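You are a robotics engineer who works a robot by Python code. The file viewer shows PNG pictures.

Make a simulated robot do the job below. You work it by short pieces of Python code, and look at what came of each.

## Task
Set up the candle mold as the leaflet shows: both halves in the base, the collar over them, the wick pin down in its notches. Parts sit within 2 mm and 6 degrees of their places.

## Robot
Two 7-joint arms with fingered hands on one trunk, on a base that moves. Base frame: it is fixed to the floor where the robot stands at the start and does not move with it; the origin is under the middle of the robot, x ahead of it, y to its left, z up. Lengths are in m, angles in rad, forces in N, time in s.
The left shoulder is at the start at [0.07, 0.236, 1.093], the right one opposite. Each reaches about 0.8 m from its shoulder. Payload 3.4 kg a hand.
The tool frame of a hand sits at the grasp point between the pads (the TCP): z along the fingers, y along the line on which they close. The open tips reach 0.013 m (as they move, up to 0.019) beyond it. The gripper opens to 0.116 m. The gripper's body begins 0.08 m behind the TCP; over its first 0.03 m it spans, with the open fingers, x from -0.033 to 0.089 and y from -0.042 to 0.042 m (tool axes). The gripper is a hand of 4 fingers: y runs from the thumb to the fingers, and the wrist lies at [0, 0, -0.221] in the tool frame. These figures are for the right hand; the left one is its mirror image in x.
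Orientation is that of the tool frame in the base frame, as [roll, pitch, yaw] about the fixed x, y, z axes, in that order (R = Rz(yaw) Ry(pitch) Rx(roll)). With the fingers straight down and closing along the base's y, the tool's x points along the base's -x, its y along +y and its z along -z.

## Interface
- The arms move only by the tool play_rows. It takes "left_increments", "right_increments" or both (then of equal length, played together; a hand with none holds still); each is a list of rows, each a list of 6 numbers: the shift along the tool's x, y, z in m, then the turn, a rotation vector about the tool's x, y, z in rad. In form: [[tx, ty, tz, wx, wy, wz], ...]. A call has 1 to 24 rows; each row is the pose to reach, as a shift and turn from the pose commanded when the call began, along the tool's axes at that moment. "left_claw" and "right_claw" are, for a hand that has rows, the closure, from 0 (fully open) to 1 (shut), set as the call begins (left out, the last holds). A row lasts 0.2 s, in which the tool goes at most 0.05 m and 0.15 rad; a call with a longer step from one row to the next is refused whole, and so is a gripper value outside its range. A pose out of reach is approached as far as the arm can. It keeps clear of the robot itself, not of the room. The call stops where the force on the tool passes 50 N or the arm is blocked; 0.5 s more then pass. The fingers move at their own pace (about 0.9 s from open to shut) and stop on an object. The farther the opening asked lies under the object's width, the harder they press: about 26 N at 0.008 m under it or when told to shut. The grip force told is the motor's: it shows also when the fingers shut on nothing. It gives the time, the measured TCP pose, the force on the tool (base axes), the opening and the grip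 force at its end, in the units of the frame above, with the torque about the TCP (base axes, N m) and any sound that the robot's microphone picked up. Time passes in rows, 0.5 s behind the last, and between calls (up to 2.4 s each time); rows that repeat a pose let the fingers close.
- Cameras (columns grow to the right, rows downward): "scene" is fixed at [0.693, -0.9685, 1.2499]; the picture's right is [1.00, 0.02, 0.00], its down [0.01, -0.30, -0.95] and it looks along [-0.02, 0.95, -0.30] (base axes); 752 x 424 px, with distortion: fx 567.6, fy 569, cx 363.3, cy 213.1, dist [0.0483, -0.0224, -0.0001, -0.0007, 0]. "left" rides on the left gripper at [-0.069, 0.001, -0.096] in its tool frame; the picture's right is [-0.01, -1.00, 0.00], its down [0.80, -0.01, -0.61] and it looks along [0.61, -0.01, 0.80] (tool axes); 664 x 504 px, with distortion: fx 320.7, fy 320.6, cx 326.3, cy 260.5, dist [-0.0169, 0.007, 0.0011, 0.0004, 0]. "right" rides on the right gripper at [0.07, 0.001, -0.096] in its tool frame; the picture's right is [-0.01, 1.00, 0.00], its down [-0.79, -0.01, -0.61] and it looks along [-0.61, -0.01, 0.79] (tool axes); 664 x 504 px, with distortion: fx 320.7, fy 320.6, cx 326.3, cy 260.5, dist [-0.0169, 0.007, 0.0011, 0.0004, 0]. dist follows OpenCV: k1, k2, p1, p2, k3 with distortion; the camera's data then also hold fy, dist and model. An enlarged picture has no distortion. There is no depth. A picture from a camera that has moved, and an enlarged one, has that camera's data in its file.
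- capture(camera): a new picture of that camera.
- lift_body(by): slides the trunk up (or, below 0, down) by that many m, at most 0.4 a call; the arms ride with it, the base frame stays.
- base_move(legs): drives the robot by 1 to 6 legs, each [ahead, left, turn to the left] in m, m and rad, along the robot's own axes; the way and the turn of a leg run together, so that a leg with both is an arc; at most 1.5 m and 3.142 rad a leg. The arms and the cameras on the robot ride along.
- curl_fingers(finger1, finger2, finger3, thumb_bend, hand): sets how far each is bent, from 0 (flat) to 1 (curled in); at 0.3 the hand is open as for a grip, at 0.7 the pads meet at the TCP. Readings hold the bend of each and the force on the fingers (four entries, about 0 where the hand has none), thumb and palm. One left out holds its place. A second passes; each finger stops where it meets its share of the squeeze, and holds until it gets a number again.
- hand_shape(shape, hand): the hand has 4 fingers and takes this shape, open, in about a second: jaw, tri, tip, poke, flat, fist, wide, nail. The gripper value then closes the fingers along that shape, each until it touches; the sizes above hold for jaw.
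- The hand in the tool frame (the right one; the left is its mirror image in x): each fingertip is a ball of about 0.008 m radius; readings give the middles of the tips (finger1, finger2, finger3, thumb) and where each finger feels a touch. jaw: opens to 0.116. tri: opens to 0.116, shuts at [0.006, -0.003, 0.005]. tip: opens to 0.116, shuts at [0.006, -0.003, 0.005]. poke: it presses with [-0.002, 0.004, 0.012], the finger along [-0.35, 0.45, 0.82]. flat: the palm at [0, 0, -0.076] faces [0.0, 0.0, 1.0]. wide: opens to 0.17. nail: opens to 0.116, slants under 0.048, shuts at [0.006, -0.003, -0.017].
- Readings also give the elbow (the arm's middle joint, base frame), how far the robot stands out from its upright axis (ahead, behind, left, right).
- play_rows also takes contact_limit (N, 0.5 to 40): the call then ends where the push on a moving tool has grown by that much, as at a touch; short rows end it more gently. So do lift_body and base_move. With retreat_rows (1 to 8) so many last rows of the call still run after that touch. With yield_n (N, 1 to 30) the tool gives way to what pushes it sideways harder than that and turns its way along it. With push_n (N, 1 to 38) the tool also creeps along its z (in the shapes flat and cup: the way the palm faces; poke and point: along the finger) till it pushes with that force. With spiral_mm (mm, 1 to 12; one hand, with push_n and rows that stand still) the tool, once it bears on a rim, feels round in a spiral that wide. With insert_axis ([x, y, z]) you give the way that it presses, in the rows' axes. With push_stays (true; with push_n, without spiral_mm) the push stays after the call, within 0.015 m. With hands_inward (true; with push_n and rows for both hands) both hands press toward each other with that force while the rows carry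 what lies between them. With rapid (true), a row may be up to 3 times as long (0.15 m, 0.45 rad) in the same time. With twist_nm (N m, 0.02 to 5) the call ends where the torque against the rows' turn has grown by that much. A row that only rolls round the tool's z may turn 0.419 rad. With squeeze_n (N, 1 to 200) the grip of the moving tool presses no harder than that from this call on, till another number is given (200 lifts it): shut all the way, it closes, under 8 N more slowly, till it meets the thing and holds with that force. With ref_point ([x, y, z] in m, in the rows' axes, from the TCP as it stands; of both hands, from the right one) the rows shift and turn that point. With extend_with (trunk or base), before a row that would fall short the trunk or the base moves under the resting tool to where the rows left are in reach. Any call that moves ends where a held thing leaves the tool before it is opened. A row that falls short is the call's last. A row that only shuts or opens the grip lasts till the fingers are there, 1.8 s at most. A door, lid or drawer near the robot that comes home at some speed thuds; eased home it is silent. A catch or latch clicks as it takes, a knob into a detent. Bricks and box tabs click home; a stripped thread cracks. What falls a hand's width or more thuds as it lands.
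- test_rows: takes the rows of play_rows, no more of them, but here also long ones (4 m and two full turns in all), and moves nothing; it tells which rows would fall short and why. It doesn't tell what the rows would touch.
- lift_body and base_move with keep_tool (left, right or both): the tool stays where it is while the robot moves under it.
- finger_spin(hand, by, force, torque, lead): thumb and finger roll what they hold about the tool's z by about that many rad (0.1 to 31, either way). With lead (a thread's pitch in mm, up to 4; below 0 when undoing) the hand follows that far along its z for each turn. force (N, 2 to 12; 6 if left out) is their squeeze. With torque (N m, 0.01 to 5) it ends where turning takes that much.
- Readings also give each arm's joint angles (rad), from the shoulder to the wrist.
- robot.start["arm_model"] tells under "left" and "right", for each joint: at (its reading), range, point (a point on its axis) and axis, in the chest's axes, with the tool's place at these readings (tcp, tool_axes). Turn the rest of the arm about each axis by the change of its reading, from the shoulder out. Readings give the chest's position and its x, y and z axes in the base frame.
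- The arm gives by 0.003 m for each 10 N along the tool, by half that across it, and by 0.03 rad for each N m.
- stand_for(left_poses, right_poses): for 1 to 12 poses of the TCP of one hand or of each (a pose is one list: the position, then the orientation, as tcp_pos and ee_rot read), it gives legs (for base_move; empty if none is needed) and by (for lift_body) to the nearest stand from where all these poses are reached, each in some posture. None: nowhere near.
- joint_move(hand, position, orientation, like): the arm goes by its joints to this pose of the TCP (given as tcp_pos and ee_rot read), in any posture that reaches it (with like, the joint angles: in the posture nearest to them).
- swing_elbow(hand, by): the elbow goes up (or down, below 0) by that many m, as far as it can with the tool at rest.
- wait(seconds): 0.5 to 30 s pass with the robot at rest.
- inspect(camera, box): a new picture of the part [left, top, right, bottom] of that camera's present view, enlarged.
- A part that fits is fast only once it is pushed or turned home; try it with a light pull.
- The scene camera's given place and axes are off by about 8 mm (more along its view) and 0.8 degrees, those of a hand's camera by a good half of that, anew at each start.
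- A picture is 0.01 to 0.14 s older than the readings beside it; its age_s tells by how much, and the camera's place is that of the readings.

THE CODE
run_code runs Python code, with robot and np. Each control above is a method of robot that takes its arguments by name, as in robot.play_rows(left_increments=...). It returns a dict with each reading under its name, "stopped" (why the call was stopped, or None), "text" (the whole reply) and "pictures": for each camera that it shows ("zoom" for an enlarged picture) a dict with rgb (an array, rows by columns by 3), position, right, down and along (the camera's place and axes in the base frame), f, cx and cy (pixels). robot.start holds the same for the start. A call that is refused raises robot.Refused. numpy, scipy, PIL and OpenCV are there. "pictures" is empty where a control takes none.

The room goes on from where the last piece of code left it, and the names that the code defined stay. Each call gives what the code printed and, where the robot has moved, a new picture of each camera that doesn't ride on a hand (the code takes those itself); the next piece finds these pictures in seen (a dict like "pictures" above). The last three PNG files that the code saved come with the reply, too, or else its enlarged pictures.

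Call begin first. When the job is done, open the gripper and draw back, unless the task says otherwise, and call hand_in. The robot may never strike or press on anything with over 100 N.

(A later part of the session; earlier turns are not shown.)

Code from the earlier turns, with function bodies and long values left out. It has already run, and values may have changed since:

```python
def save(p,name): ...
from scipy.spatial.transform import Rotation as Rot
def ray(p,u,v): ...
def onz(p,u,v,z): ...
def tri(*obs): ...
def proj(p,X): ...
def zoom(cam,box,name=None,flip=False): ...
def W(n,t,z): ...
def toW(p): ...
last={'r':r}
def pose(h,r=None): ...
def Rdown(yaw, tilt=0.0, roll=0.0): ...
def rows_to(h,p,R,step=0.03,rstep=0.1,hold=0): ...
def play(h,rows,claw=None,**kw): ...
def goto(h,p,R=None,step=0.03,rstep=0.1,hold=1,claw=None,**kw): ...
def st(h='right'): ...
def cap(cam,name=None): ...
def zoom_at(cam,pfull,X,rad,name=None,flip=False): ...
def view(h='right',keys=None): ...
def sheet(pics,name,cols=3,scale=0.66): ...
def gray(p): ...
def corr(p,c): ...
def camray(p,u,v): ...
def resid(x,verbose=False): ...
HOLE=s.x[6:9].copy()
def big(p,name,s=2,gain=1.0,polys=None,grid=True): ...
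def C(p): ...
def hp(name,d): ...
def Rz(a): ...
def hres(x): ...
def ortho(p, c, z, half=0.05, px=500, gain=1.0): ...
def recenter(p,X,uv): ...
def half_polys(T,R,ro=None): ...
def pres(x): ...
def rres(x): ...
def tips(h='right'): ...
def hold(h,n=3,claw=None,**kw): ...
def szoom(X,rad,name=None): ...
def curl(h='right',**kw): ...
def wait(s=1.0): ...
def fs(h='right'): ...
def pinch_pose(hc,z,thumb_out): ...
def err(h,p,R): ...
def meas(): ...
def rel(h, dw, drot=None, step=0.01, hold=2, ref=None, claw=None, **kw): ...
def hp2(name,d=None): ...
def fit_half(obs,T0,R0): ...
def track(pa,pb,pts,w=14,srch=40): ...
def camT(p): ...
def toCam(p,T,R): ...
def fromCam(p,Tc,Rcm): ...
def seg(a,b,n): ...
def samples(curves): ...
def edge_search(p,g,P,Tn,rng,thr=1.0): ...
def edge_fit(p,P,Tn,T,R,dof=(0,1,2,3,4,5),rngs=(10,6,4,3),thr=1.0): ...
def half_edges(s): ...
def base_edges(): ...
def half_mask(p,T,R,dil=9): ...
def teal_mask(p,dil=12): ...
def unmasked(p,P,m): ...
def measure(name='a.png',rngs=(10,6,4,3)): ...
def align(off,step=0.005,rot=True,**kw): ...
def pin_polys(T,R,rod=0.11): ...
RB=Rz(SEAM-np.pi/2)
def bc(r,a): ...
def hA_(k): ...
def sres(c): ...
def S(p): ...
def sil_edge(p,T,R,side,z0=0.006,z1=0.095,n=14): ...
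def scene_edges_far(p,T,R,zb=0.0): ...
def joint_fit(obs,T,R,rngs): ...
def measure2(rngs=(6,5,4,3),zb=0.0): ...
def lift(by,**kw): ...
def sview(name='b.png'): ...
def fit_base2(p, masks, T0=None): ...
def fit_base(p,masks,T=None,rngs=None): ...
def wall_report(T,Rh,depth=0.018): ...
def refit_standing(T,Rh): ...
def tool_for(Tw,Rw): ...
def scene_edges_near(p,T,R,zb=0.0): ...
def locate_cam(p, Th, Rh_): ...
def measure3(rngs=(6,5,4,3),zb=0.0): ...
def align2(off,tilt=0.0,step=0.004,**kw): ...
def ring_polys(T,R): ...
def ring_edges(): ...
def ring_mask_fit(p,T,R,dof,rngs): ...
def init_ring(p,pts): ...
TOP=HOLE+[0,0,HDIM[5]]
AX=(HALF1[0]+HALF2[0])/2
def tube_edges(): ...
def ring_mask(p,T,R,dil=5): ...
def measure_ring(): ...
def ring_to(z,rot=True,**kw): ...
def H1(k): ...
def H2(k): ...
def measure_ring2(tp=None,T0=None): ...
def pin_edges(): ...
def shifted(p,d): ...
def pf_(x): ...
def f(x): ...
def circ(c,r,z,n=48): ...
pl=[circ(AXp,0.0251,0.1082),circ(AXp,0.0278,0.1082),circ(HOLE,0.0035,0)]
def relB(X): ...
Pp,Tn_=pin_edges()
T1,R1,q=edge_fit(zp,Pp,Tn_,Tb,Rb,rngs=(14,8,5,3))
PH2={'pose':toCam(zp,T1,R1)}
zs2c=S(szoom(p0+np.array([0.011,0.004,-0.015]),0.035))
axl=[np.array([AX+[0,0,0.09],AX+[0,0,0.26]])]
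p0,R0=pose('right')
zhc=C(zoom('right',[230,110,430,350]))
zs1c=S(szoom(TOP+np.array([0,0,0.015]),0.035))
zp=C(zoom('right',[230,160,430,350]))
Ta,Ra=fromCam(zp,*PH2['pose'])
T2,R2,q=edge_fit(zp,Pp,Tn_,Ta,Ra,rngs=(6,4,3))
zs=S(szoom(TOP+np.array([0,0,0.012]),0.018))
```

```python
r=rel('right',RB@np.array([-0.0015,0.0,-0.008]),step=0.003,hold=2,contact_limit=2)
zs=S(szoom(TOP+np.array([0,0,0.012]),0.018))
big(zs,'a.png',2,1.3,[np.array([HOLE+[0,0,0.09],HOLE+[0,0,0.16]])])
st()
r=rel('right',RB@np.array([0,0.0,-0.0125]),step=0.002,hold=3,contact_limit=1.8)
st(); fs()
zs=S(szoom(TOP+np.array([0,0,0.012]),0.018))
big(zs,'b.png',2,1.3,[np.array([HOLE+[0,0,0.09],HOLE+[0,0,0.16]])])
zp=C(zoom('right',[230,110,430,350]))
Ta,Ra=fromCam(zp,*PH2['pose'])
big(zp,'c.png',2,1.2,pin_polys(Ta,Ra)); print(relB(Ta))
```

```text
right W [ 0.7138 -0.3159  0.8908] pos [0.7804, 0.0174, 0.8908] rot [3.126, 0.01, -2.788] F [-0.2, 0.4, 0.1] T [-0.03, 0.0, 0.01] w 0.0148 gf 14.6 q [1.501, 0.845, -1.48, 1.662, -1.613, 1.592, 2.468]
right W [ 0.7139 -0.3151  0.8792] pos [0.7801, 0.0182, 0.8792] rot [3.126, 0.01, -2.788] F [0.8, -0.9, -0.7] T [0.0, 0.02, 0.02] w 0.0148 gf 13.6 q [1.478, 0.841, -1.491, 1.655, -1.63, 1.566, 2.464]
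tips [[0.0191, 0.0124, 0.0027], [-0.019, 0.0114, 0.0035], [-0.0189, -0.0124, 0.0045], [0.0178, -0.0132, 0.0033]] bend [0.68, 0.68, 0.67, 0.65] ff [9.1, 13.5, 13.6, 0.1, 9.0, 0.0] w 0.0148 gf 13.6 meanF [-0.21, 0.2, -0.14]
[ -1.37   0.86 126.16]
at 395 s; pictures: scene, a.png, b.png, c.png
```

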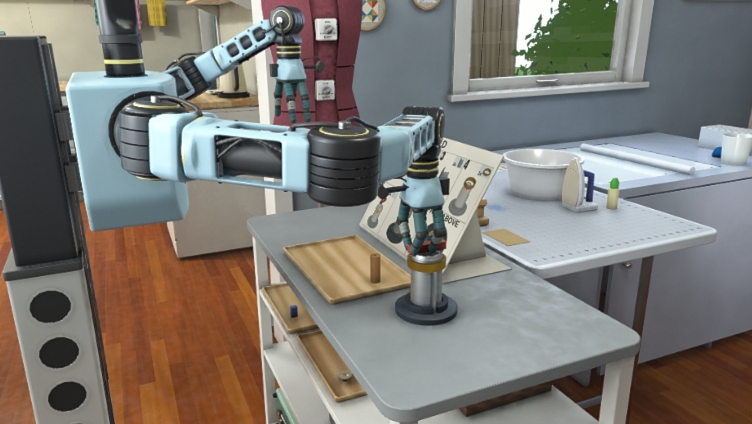

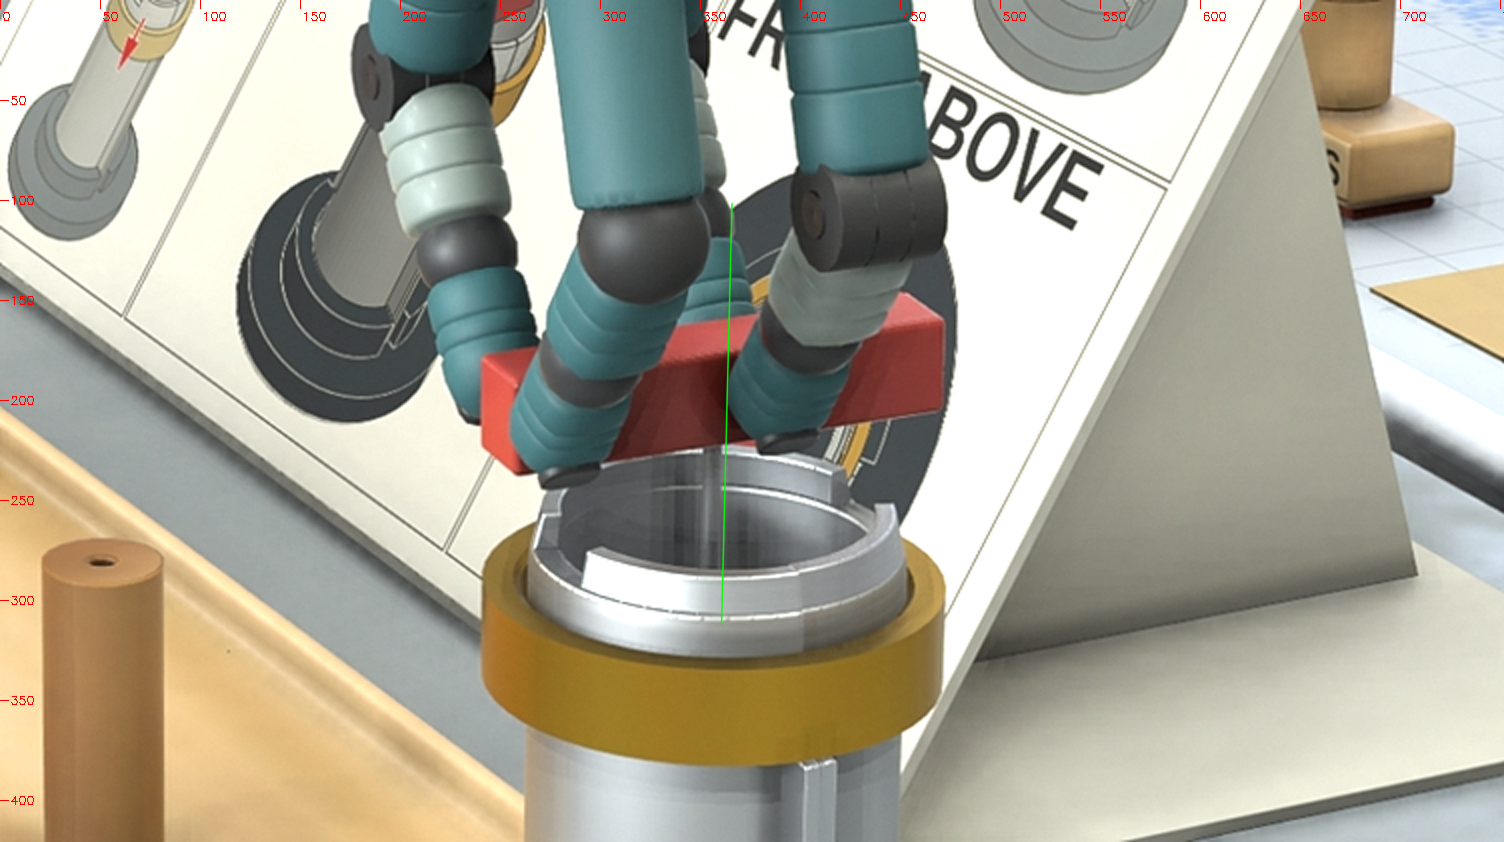

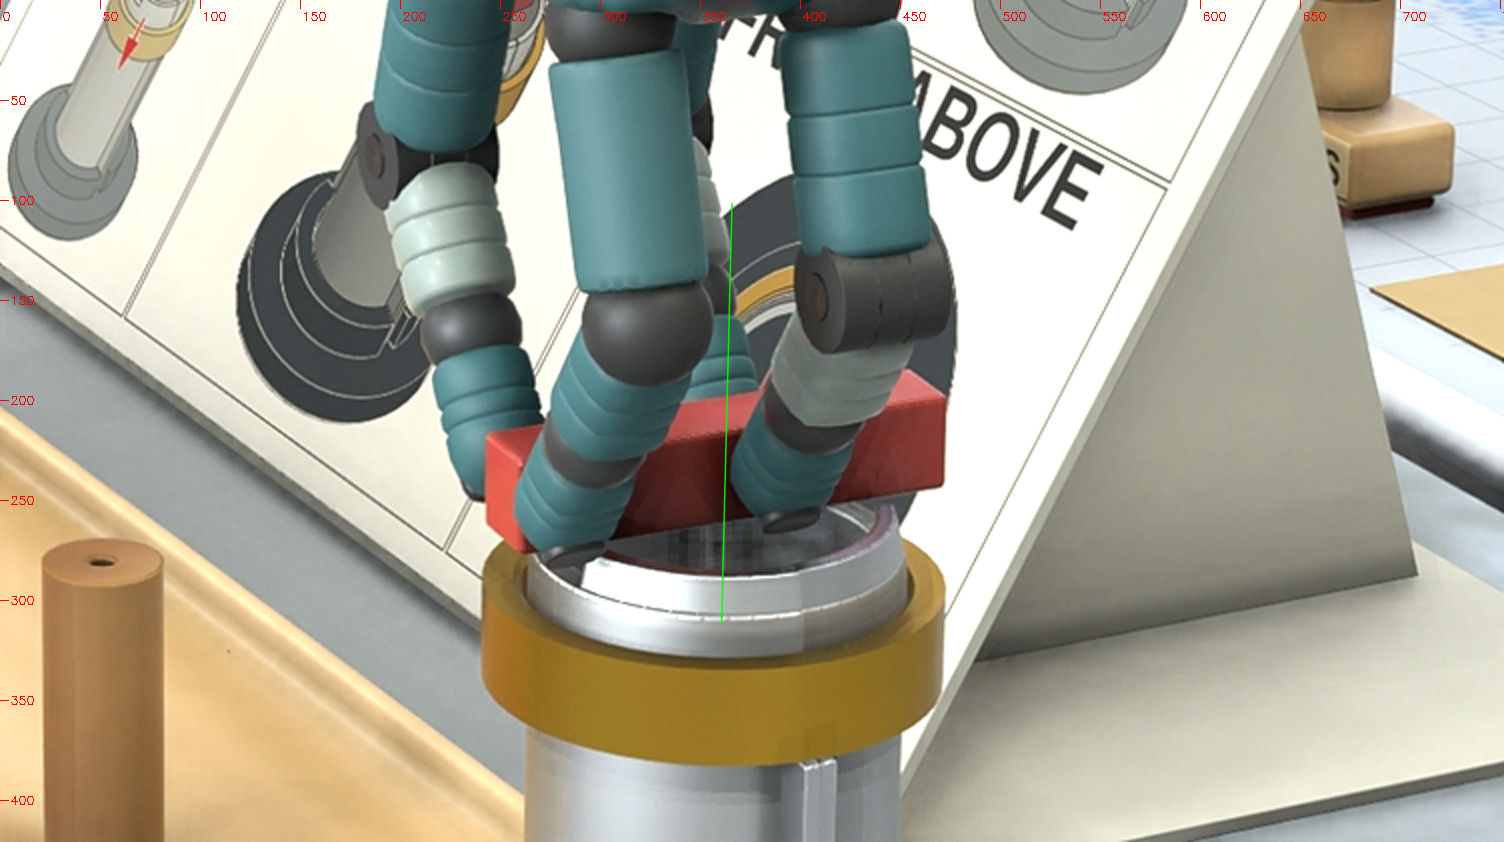

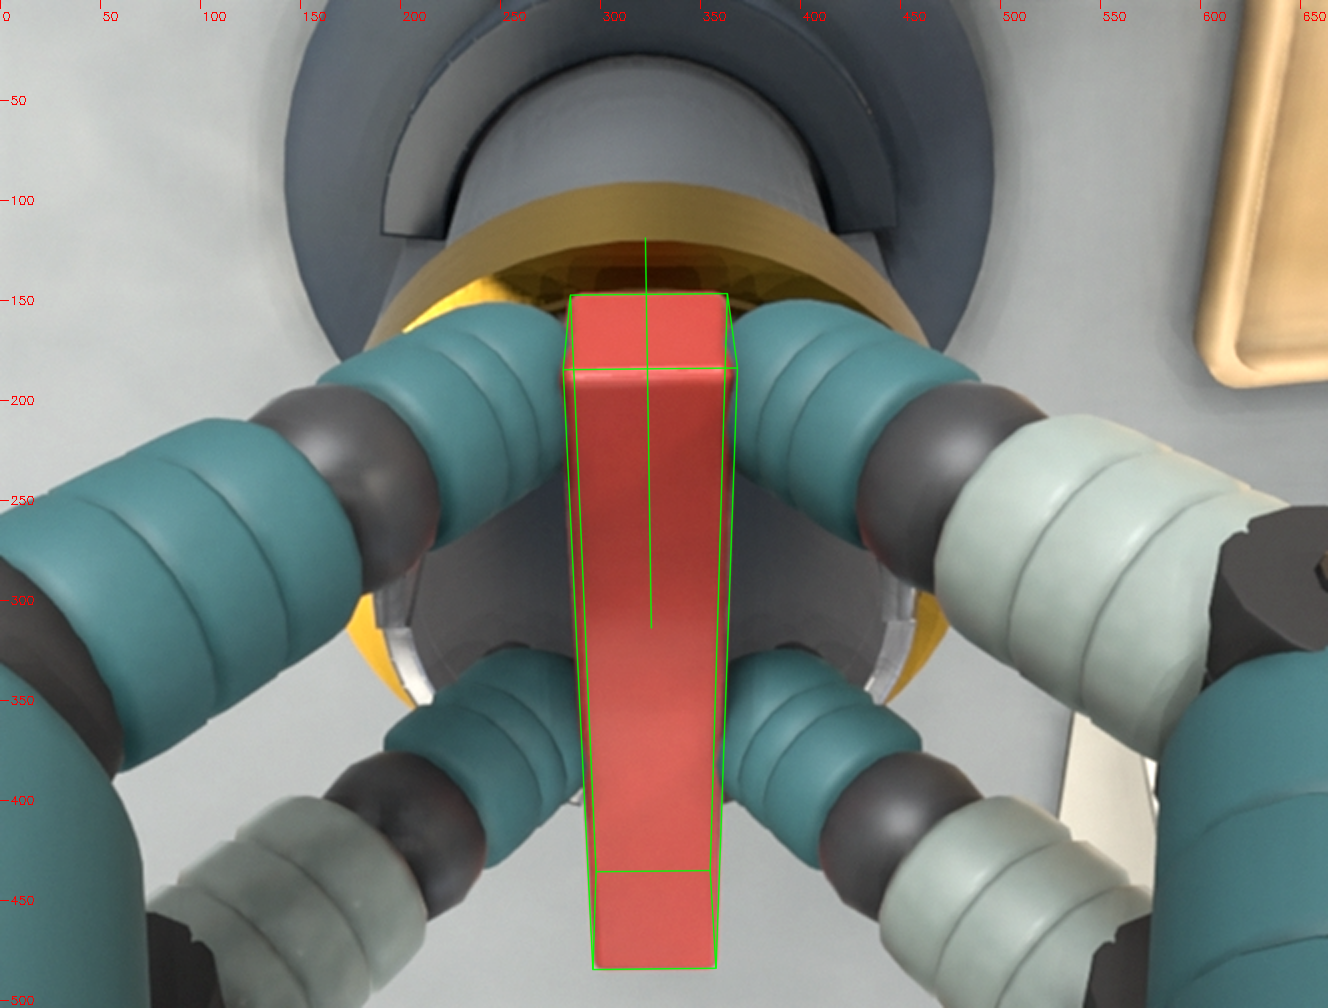

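```python
r=rel('right',RB@np.array([0.0006,0.0,-0.004]),step=0.001,hold=3,contact_limit=1.5)
st(); fs()
zs=S(szoom(TOP+np.array([0,0,0.012]),0.018))
zp=C(zoom('right',[230,110,430,350]))
Ta,Ra=fromCam(zp,*PH2['pose'])
Rid=RB@Rz(np.pi)
big(zs,'b.png',2,1.3,pin_polys(HOLE+[0,0,0.1225],Rid,0.0))
big(zp,'c.png',2,1.2,pin_polys(Ta,Ra)); print(relB(Ta))
```

```text
right W [ 0.7137 -0.3159  0.8747] pos [0.7803, 0.0174, 0.8747] rot [3.126, 0.01, -2.788] F [0.5, -0.2, -0.3] T [-0.03, 0.03, -0.02] w 0.0148 gf 14.0 q [1.473, 0.841, -1.494, 1.653, -1.635, 1.559, 2.463]
tips [[0.0191, 0.0124, 0.0027], [-0.019, 0.0114, 0.0035], [-0.0189, -0.0124, 0.0045], [0.0178, -0.0132, 0.0033]] bend [0.68, 0.68, 0.67, 0.65] ff [9.2, 13.5, 13.8, 0.0, 9.0, 0.1] w 0.0148 gf 14.0 meanF [-0.08, 0.13, -0.52]
[ -1.48   1.9  121.13]
at 397 s; pictures: scene, b.png, c.png
```

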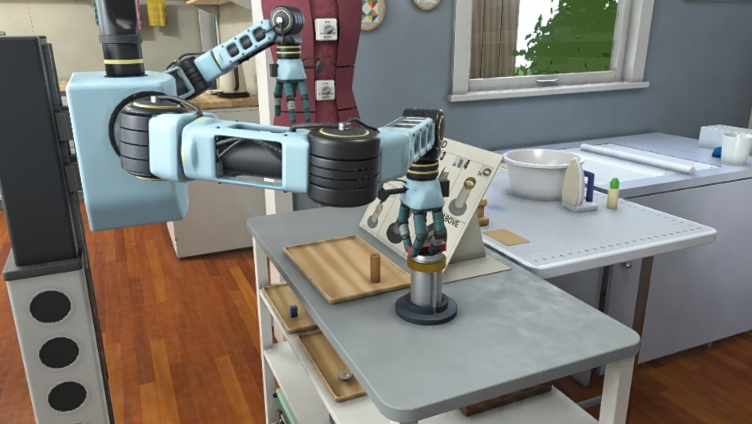

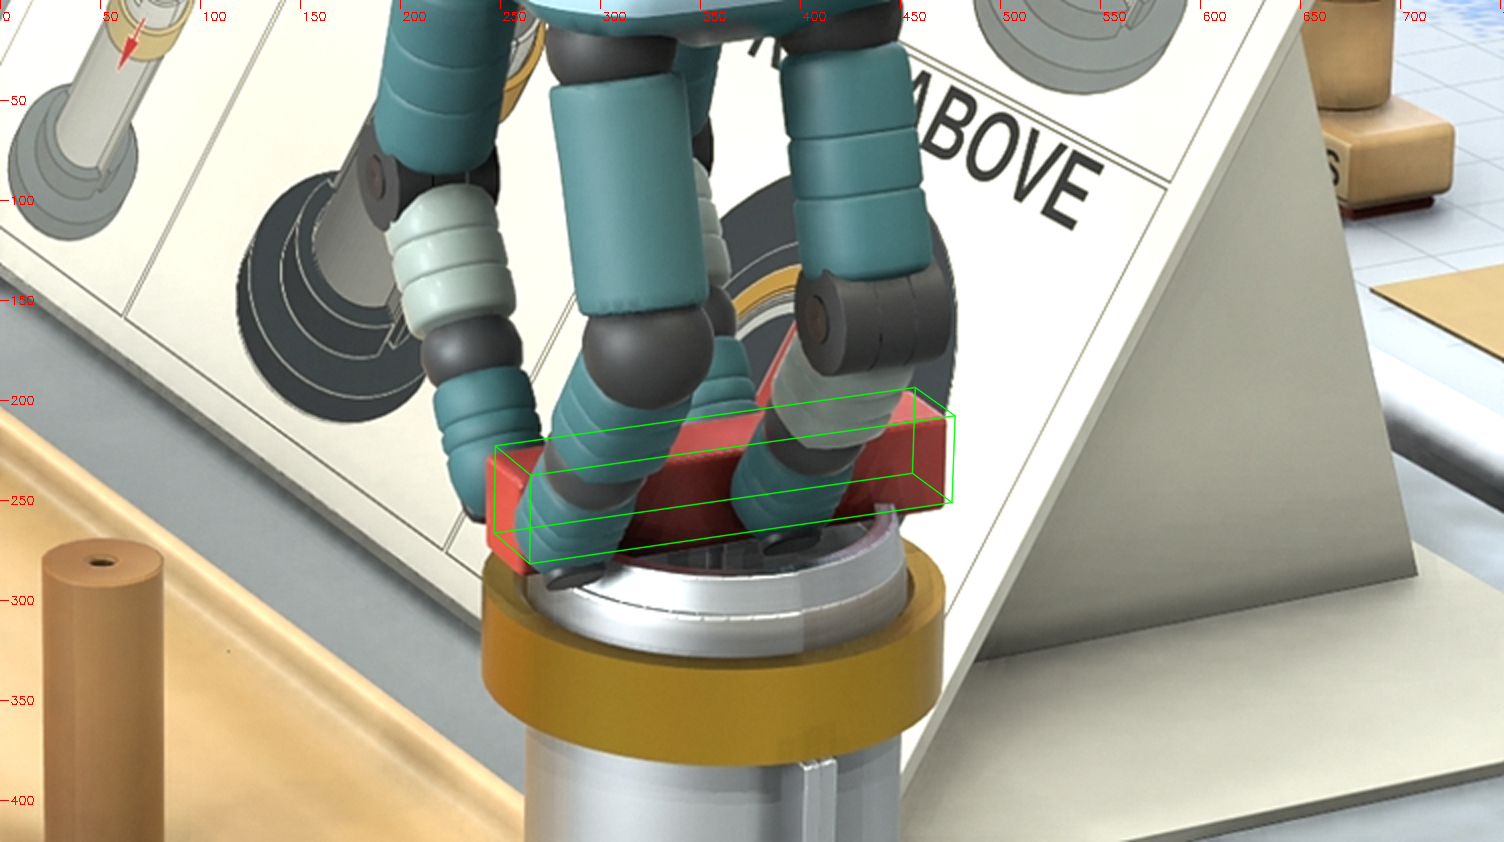

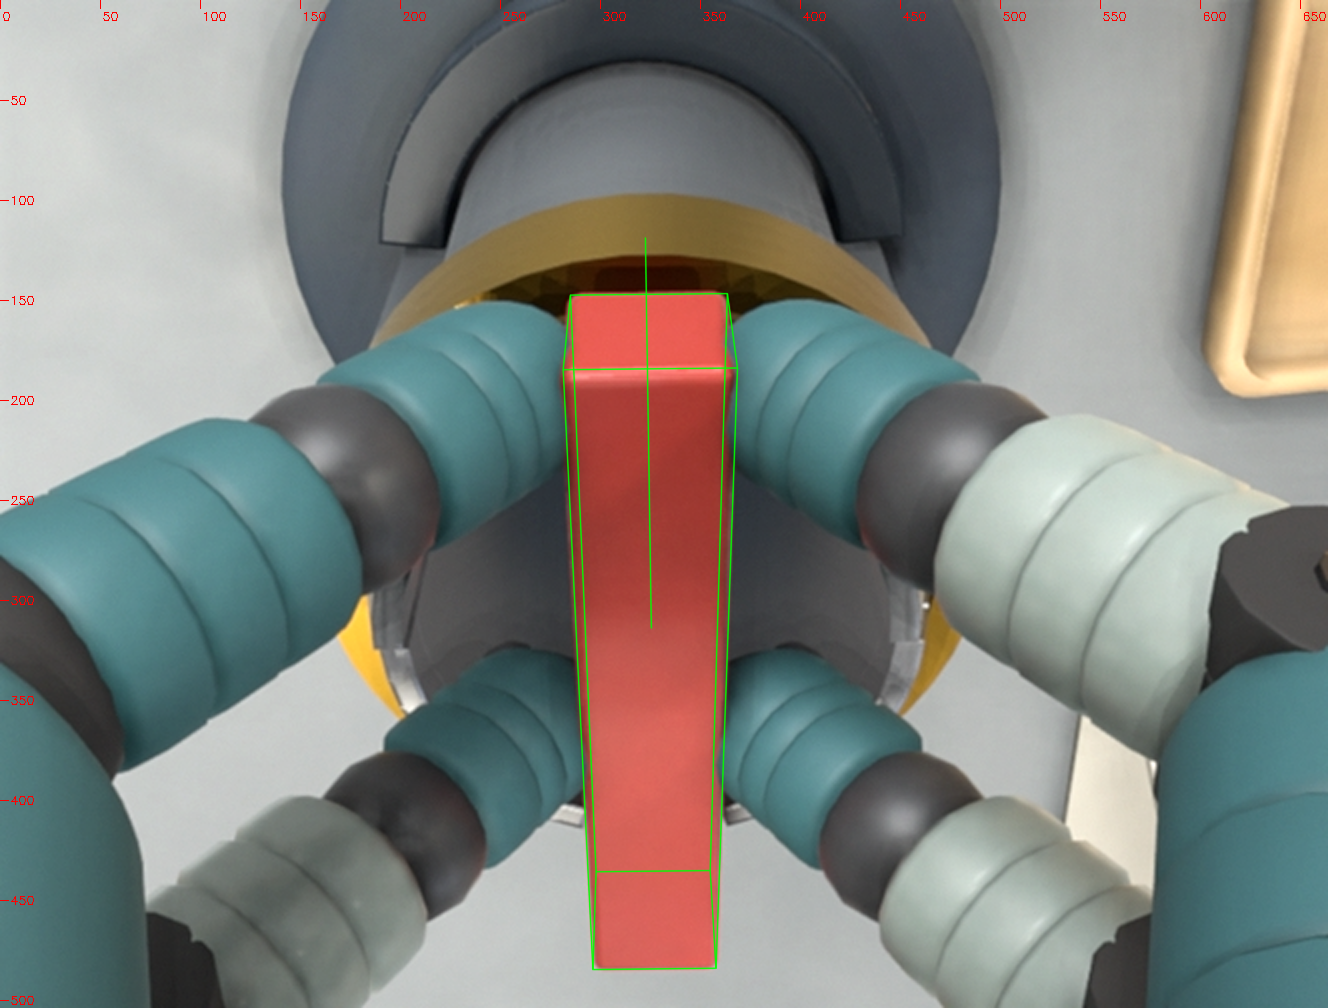

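```python
r=rel('right',RB@np.array([0.0006,0.0,-0.0045]),step=0.0007,hold=3,contact_limit=1.5)
st(); fs()
r=wait(1.0); fs()
zs=S(szoom(TOP+np.array([0,0,0.012]),0.018))
zp=C(zoom('right',[230,110,430,350]))
Ta,Ra=fromCam(zp,*PH2['pose'])
big(zs,'b.png',2,1.3,pin_polys(HOLE+[0,0,0.1178],Rid,0.0))
big(zp,'c.png',2,1.2,pin_polys(Ta,Ra)); print(relB(Ta))
print(last['r']['text'])
```

```text
STOPPED: stopped in row 6 (right hand): the force on the tool changed by as much as was asked; the commanded pose now lies on the row's line, as far along as the tool got
right W [ 0.7143 -0.3144  0.8716] pos [0.7802, 0.019, 0.8716] rot [3.126, 0.008, -2.788] F [-0.1, 0.2, -0.3] T [0.0, 0.01, 0.03] w 0.0149 gf 14.2 q [1.468, 0.838, -1.494, 1.649, -1.637, 1.557, 2.463]
tips [[0.0191, 0.0124, 0.0027], [-0.019, 0.0114, 0.0035], [-0.0189, -0.0124, 0.0045], [0.0178, -0.0132, 0.0033]] bend [0.68, 0.68, 0.67, 0.65] ff [8.9, 13.4, 13.9, 0.0, 9.8, 0.1] w 0.0149 gf 14.2 meanF None
tips [[0.0189, 0.0121, 0.003], [-0.019, 0.0114, 0.0035], [-0.0189, -0.0124, 0.0045], [0.0178, -0.0132, 0.0033]] bend [0.68, 0.68, 0.67, 0.65] ff [8.9, 13.4, 13.9, 0.1, 9.8, 0.1] w 0.0148 gf 14.1 meanF [-0.21, -1.51, -0.38]
[ -0.83   0.37 119.33]
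clock: 399.5
left_tcp_pos: [0.491, 0.4683, 1.0575]
left_ee_rot: [3.141, -0.003, -2.704]
left_ft_force: [0.2, 0.7, 0.4]
left_mean force: [0.04, -0.01, 0.05]
left_torque: [0.03, 0.0, 0.01]
left_grip_width: 0.1161
left_grip_force: 0.0
left_shape: jaw
left_bend: [0.3, 0.3, 0.3, 0.3]
left_finger forces: [0.1, 0.1, 0.0, 0.0, 0.0, 0.0]
left_fingertips: [[-0.0192, 0.0663, 0.0047], [0.0195, 0.0668, 0.0046], [0.0196, -0.0665, 0.005], [-0.0193, -0.0659, 0.0058]]
left_joint angles: [1.691, 1.115, -1.194, 1.784, -1.403, 2.03, -0.853]
left_elbow: [0.2197, 0.5137, 1.1416]
right_tcp_pos: [0.7801, 0.019, 0.8717]
right_ee_rot: [3.126, 0.008, -2.788]
right_ft_force: [-0.2, -2.6, 1.3]
right_mean force: [-0.21, -1.51, -0.38]
right_torque: [-0.02, 0.01, 0.01]
right_grip_width: 0.0148
right_grip_force: 14.1
right_shape: jaw
right_bend: [0.68, 0.68, 0.67, 0.65]
right_finger forces: [8.9, 13.4, 13.9, 0.1, 9.8, 0.1]
right_fingertips: [[0.0189, 0.0121, 0.003], [-0.019, 0.0114, 0.0035], [-0.0189, -0.0124, 0.0045], [0.0178, -0.0132, 0.0033]]
right_touch: [[0.0185, 0.0071, 0.0032], [-0.0188, 0.0071, 0.003], [-0.0188, -0.0077, 0.0038], [0.0184, -0.0066, 0.0034]]
right_joint angles: [1.468, 0.838, -1.494, 1.649, -1.639, 1.557, 2.463]
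right_elbow: [0.6544, -0.2644, 1.0982]
trunk travel left (down, up): [-0.62, 0.32]
robot x, y, heading: [0.2325, 0.0007, 0.438]
stands out: [0.557, 0.263, 0.54, 0.487]
chest position: [0.2315, -0.0, 1.1133]
chest axes: [[0.9057, 0.4239, -0.0028], [-0.4239, 0.9057, -0.0001], [0.0025, 0.0012, 1.0]]
at 400 s; pictures: scene, b.png, c.png
```

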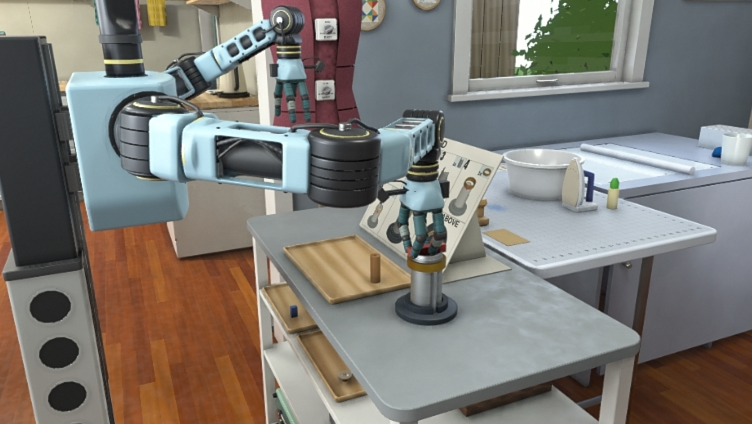

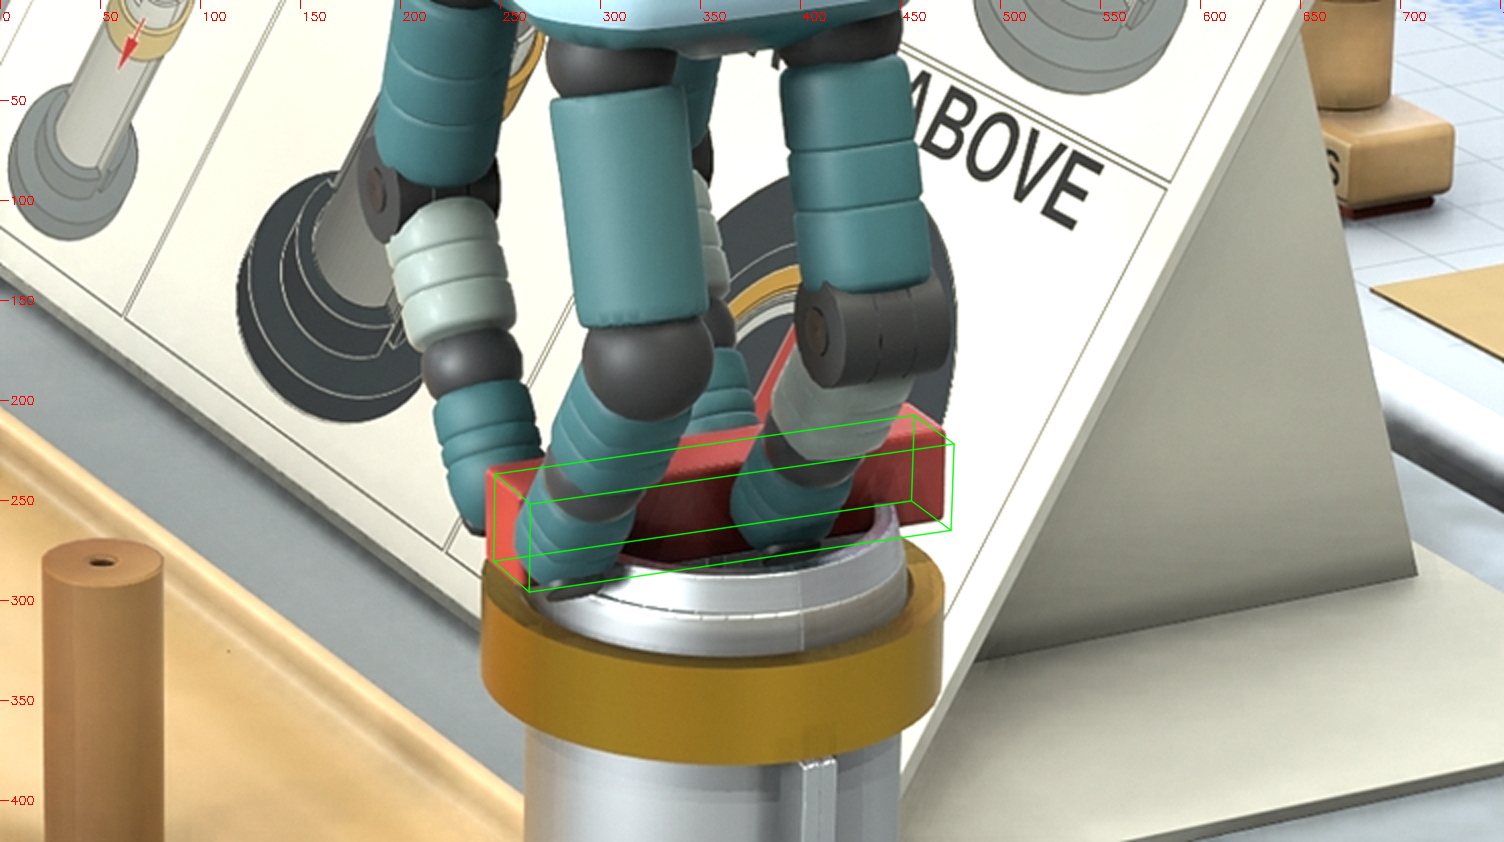

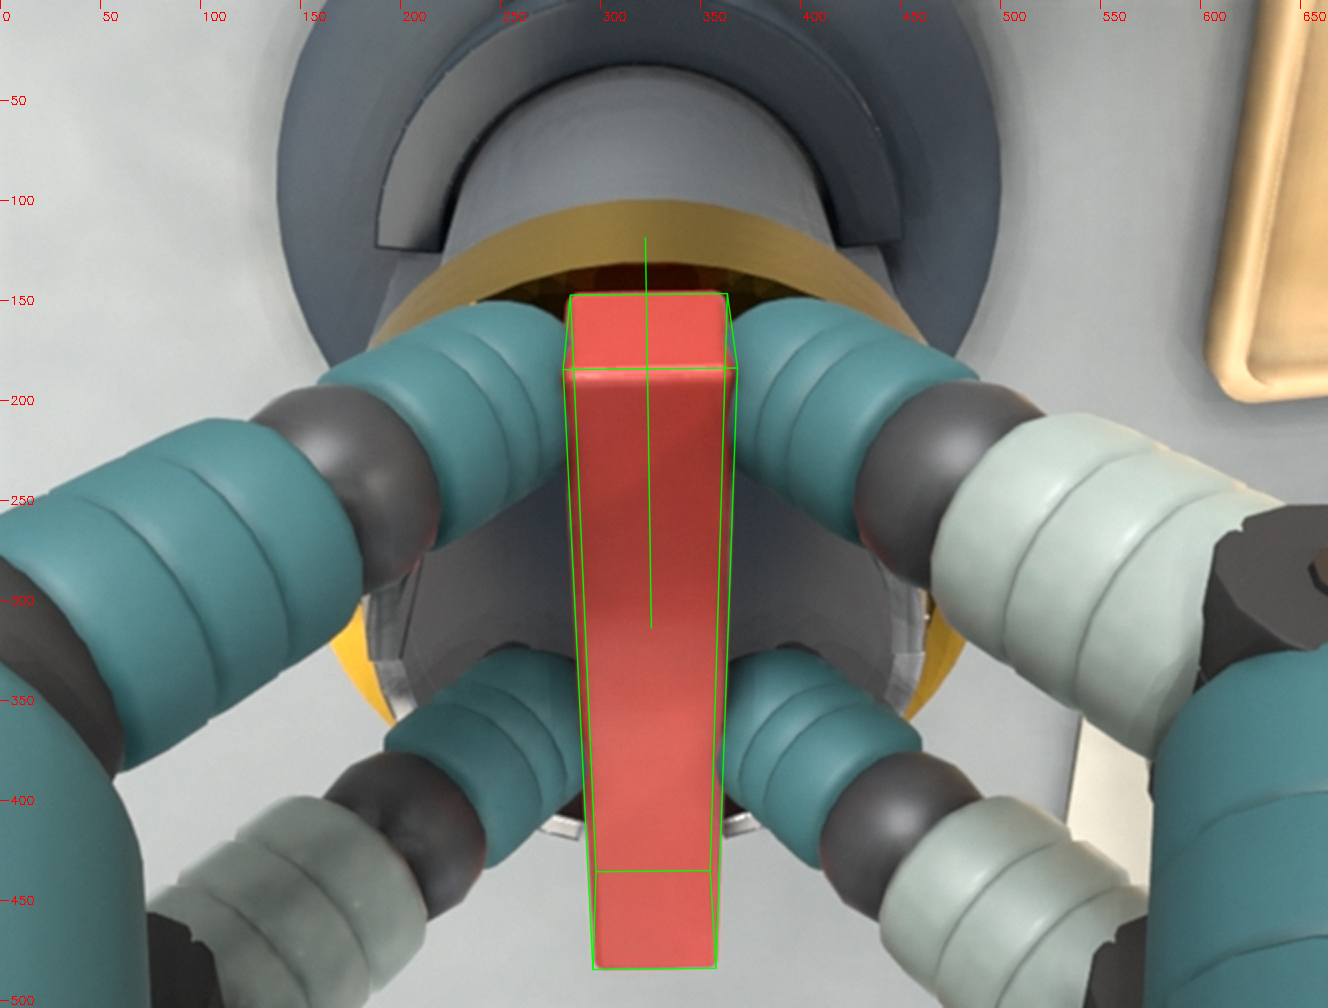

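```python
r=hold('right',6,claw=0.81); fs(); st()
print(last['r'].get('right_touch'))
zs=S(szoom(TOP+np.array([0,0,0.012]),0.018))
zp=C(zoom('right',[230,110,430,350]))
big(zs,'b.png',2,1.3,pin_polys(HOLE+[0,0,0.1178],Rid,0.0))
big(zp,'c.png',2,1.2)
```

```text
tips [[0.0182, 0.0185, 0.0038], [-0.0196, 0.0169, 0.0048], [-0.0191, -0.0178, 0.0042], [0.0175, -0.0185, 0.0052]] bend [0.63, 0.64, 0.63, 0.63] ff [0.0, 1.6, 0.6, 0.0, 0.1, 0.0] w 0.0213 gf 0.0 meanF [-0.17, -0.64, 0.3]
right W [ 0.7162 -0.315   0.8726] pos [0.7822, 0.0193, 0.8726] rot [3.126, 0.012, -2.788] F [-0.3, -1.5, 0.3] T [0.03, -0.04, -0.05] w 0.0213 gf 0.0 q [1.47, 0.84, -1.494, 1.651, -1.639, 1.555, 2.464]
[None, [-0.0232, 0.0236, 0.0098], [-0.0227, -0.0239, 0.0078], None]
at 401 s; pictures: scene, b.png, c.png
```

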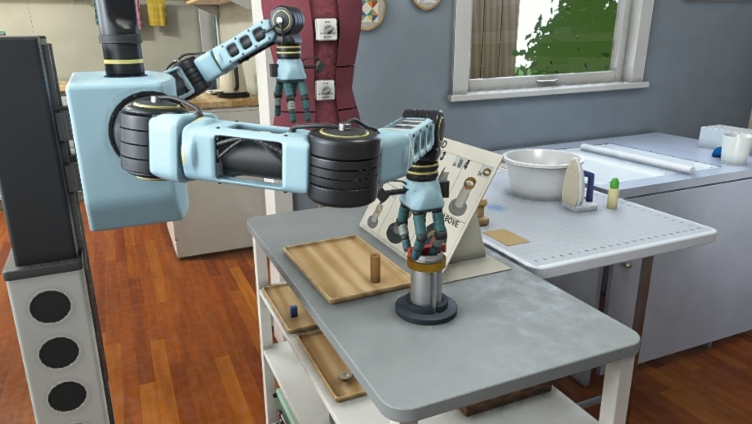

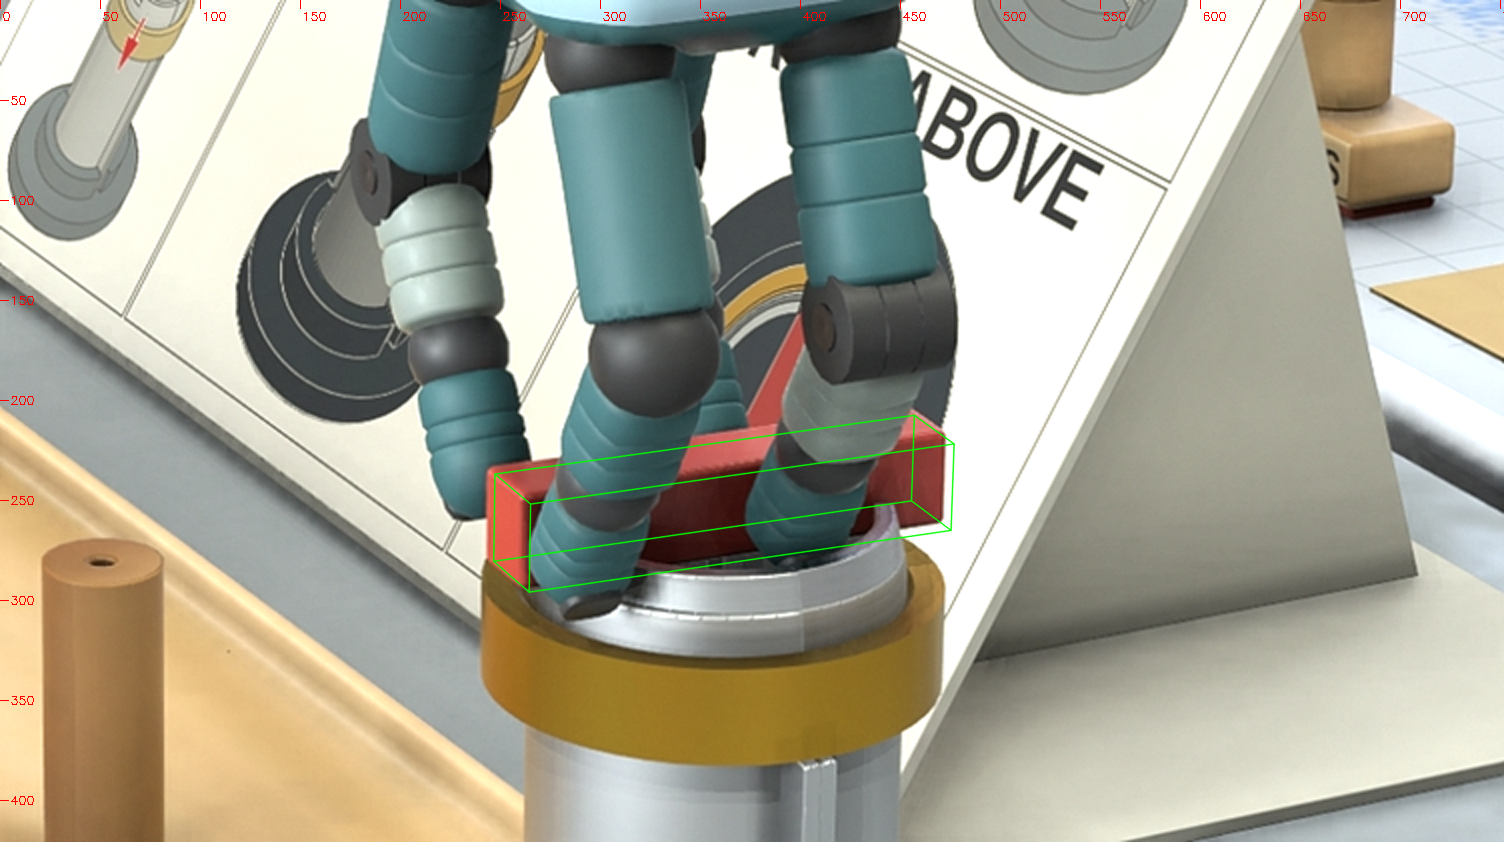

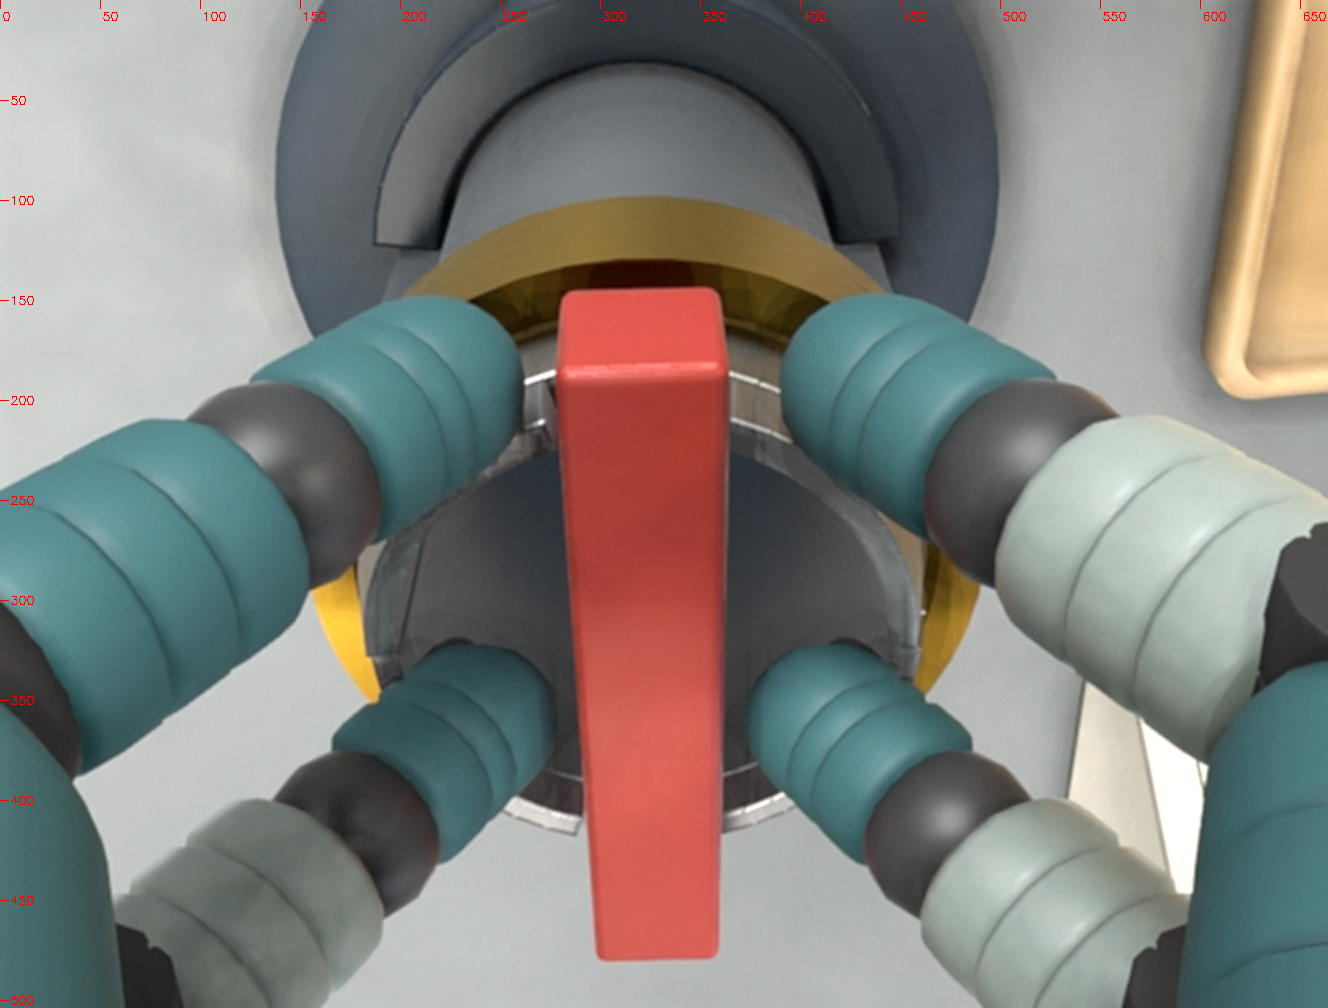

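```python
r=rel('right',[0,0,0.006],step=0.0015,hold=3); fs(); st()
zs=S(szoom(TOP+np.array([0,0,0.012]),0.018))
zp=C(zoom('right',[230,110,430,350]))
big(zs,'b.png',2,1.3,pin_polys(HOLE+[0,0,0.1178],Rid,0.0))
big(zp,'c.png',2,1.2)
```

```text
tips [[0.0182, 0.0185, 0.0038], [-0.019, 0.0201, 0.0056], [-0.0189, -0.0191, 0.005], [0.0175, -0.0185, 0.0052]] bend [0.63, 0.62, 0.62, 0.63] ff [0.1, 0.0, 0.0, 0.0, 0.1, 0.0] w 0.0218 gf 0.1 meanF [-0.05, -0.24, 0.54]
right W [ 0.7168 -0.3143  0.8777] pos [0.7824, 0.0202, 0.8777] rot [3.126, 0.01, -2.788] F [-0.3, -0.5, -1.3] T [0.01, 0.04, -0.01] w 0.0218 gf 0.1 q [1.478, 0.838, -1.489, 1.651, -1.632, 1.567, 2.464]
at 403 s; pictures: scene, b.png, c.png
```

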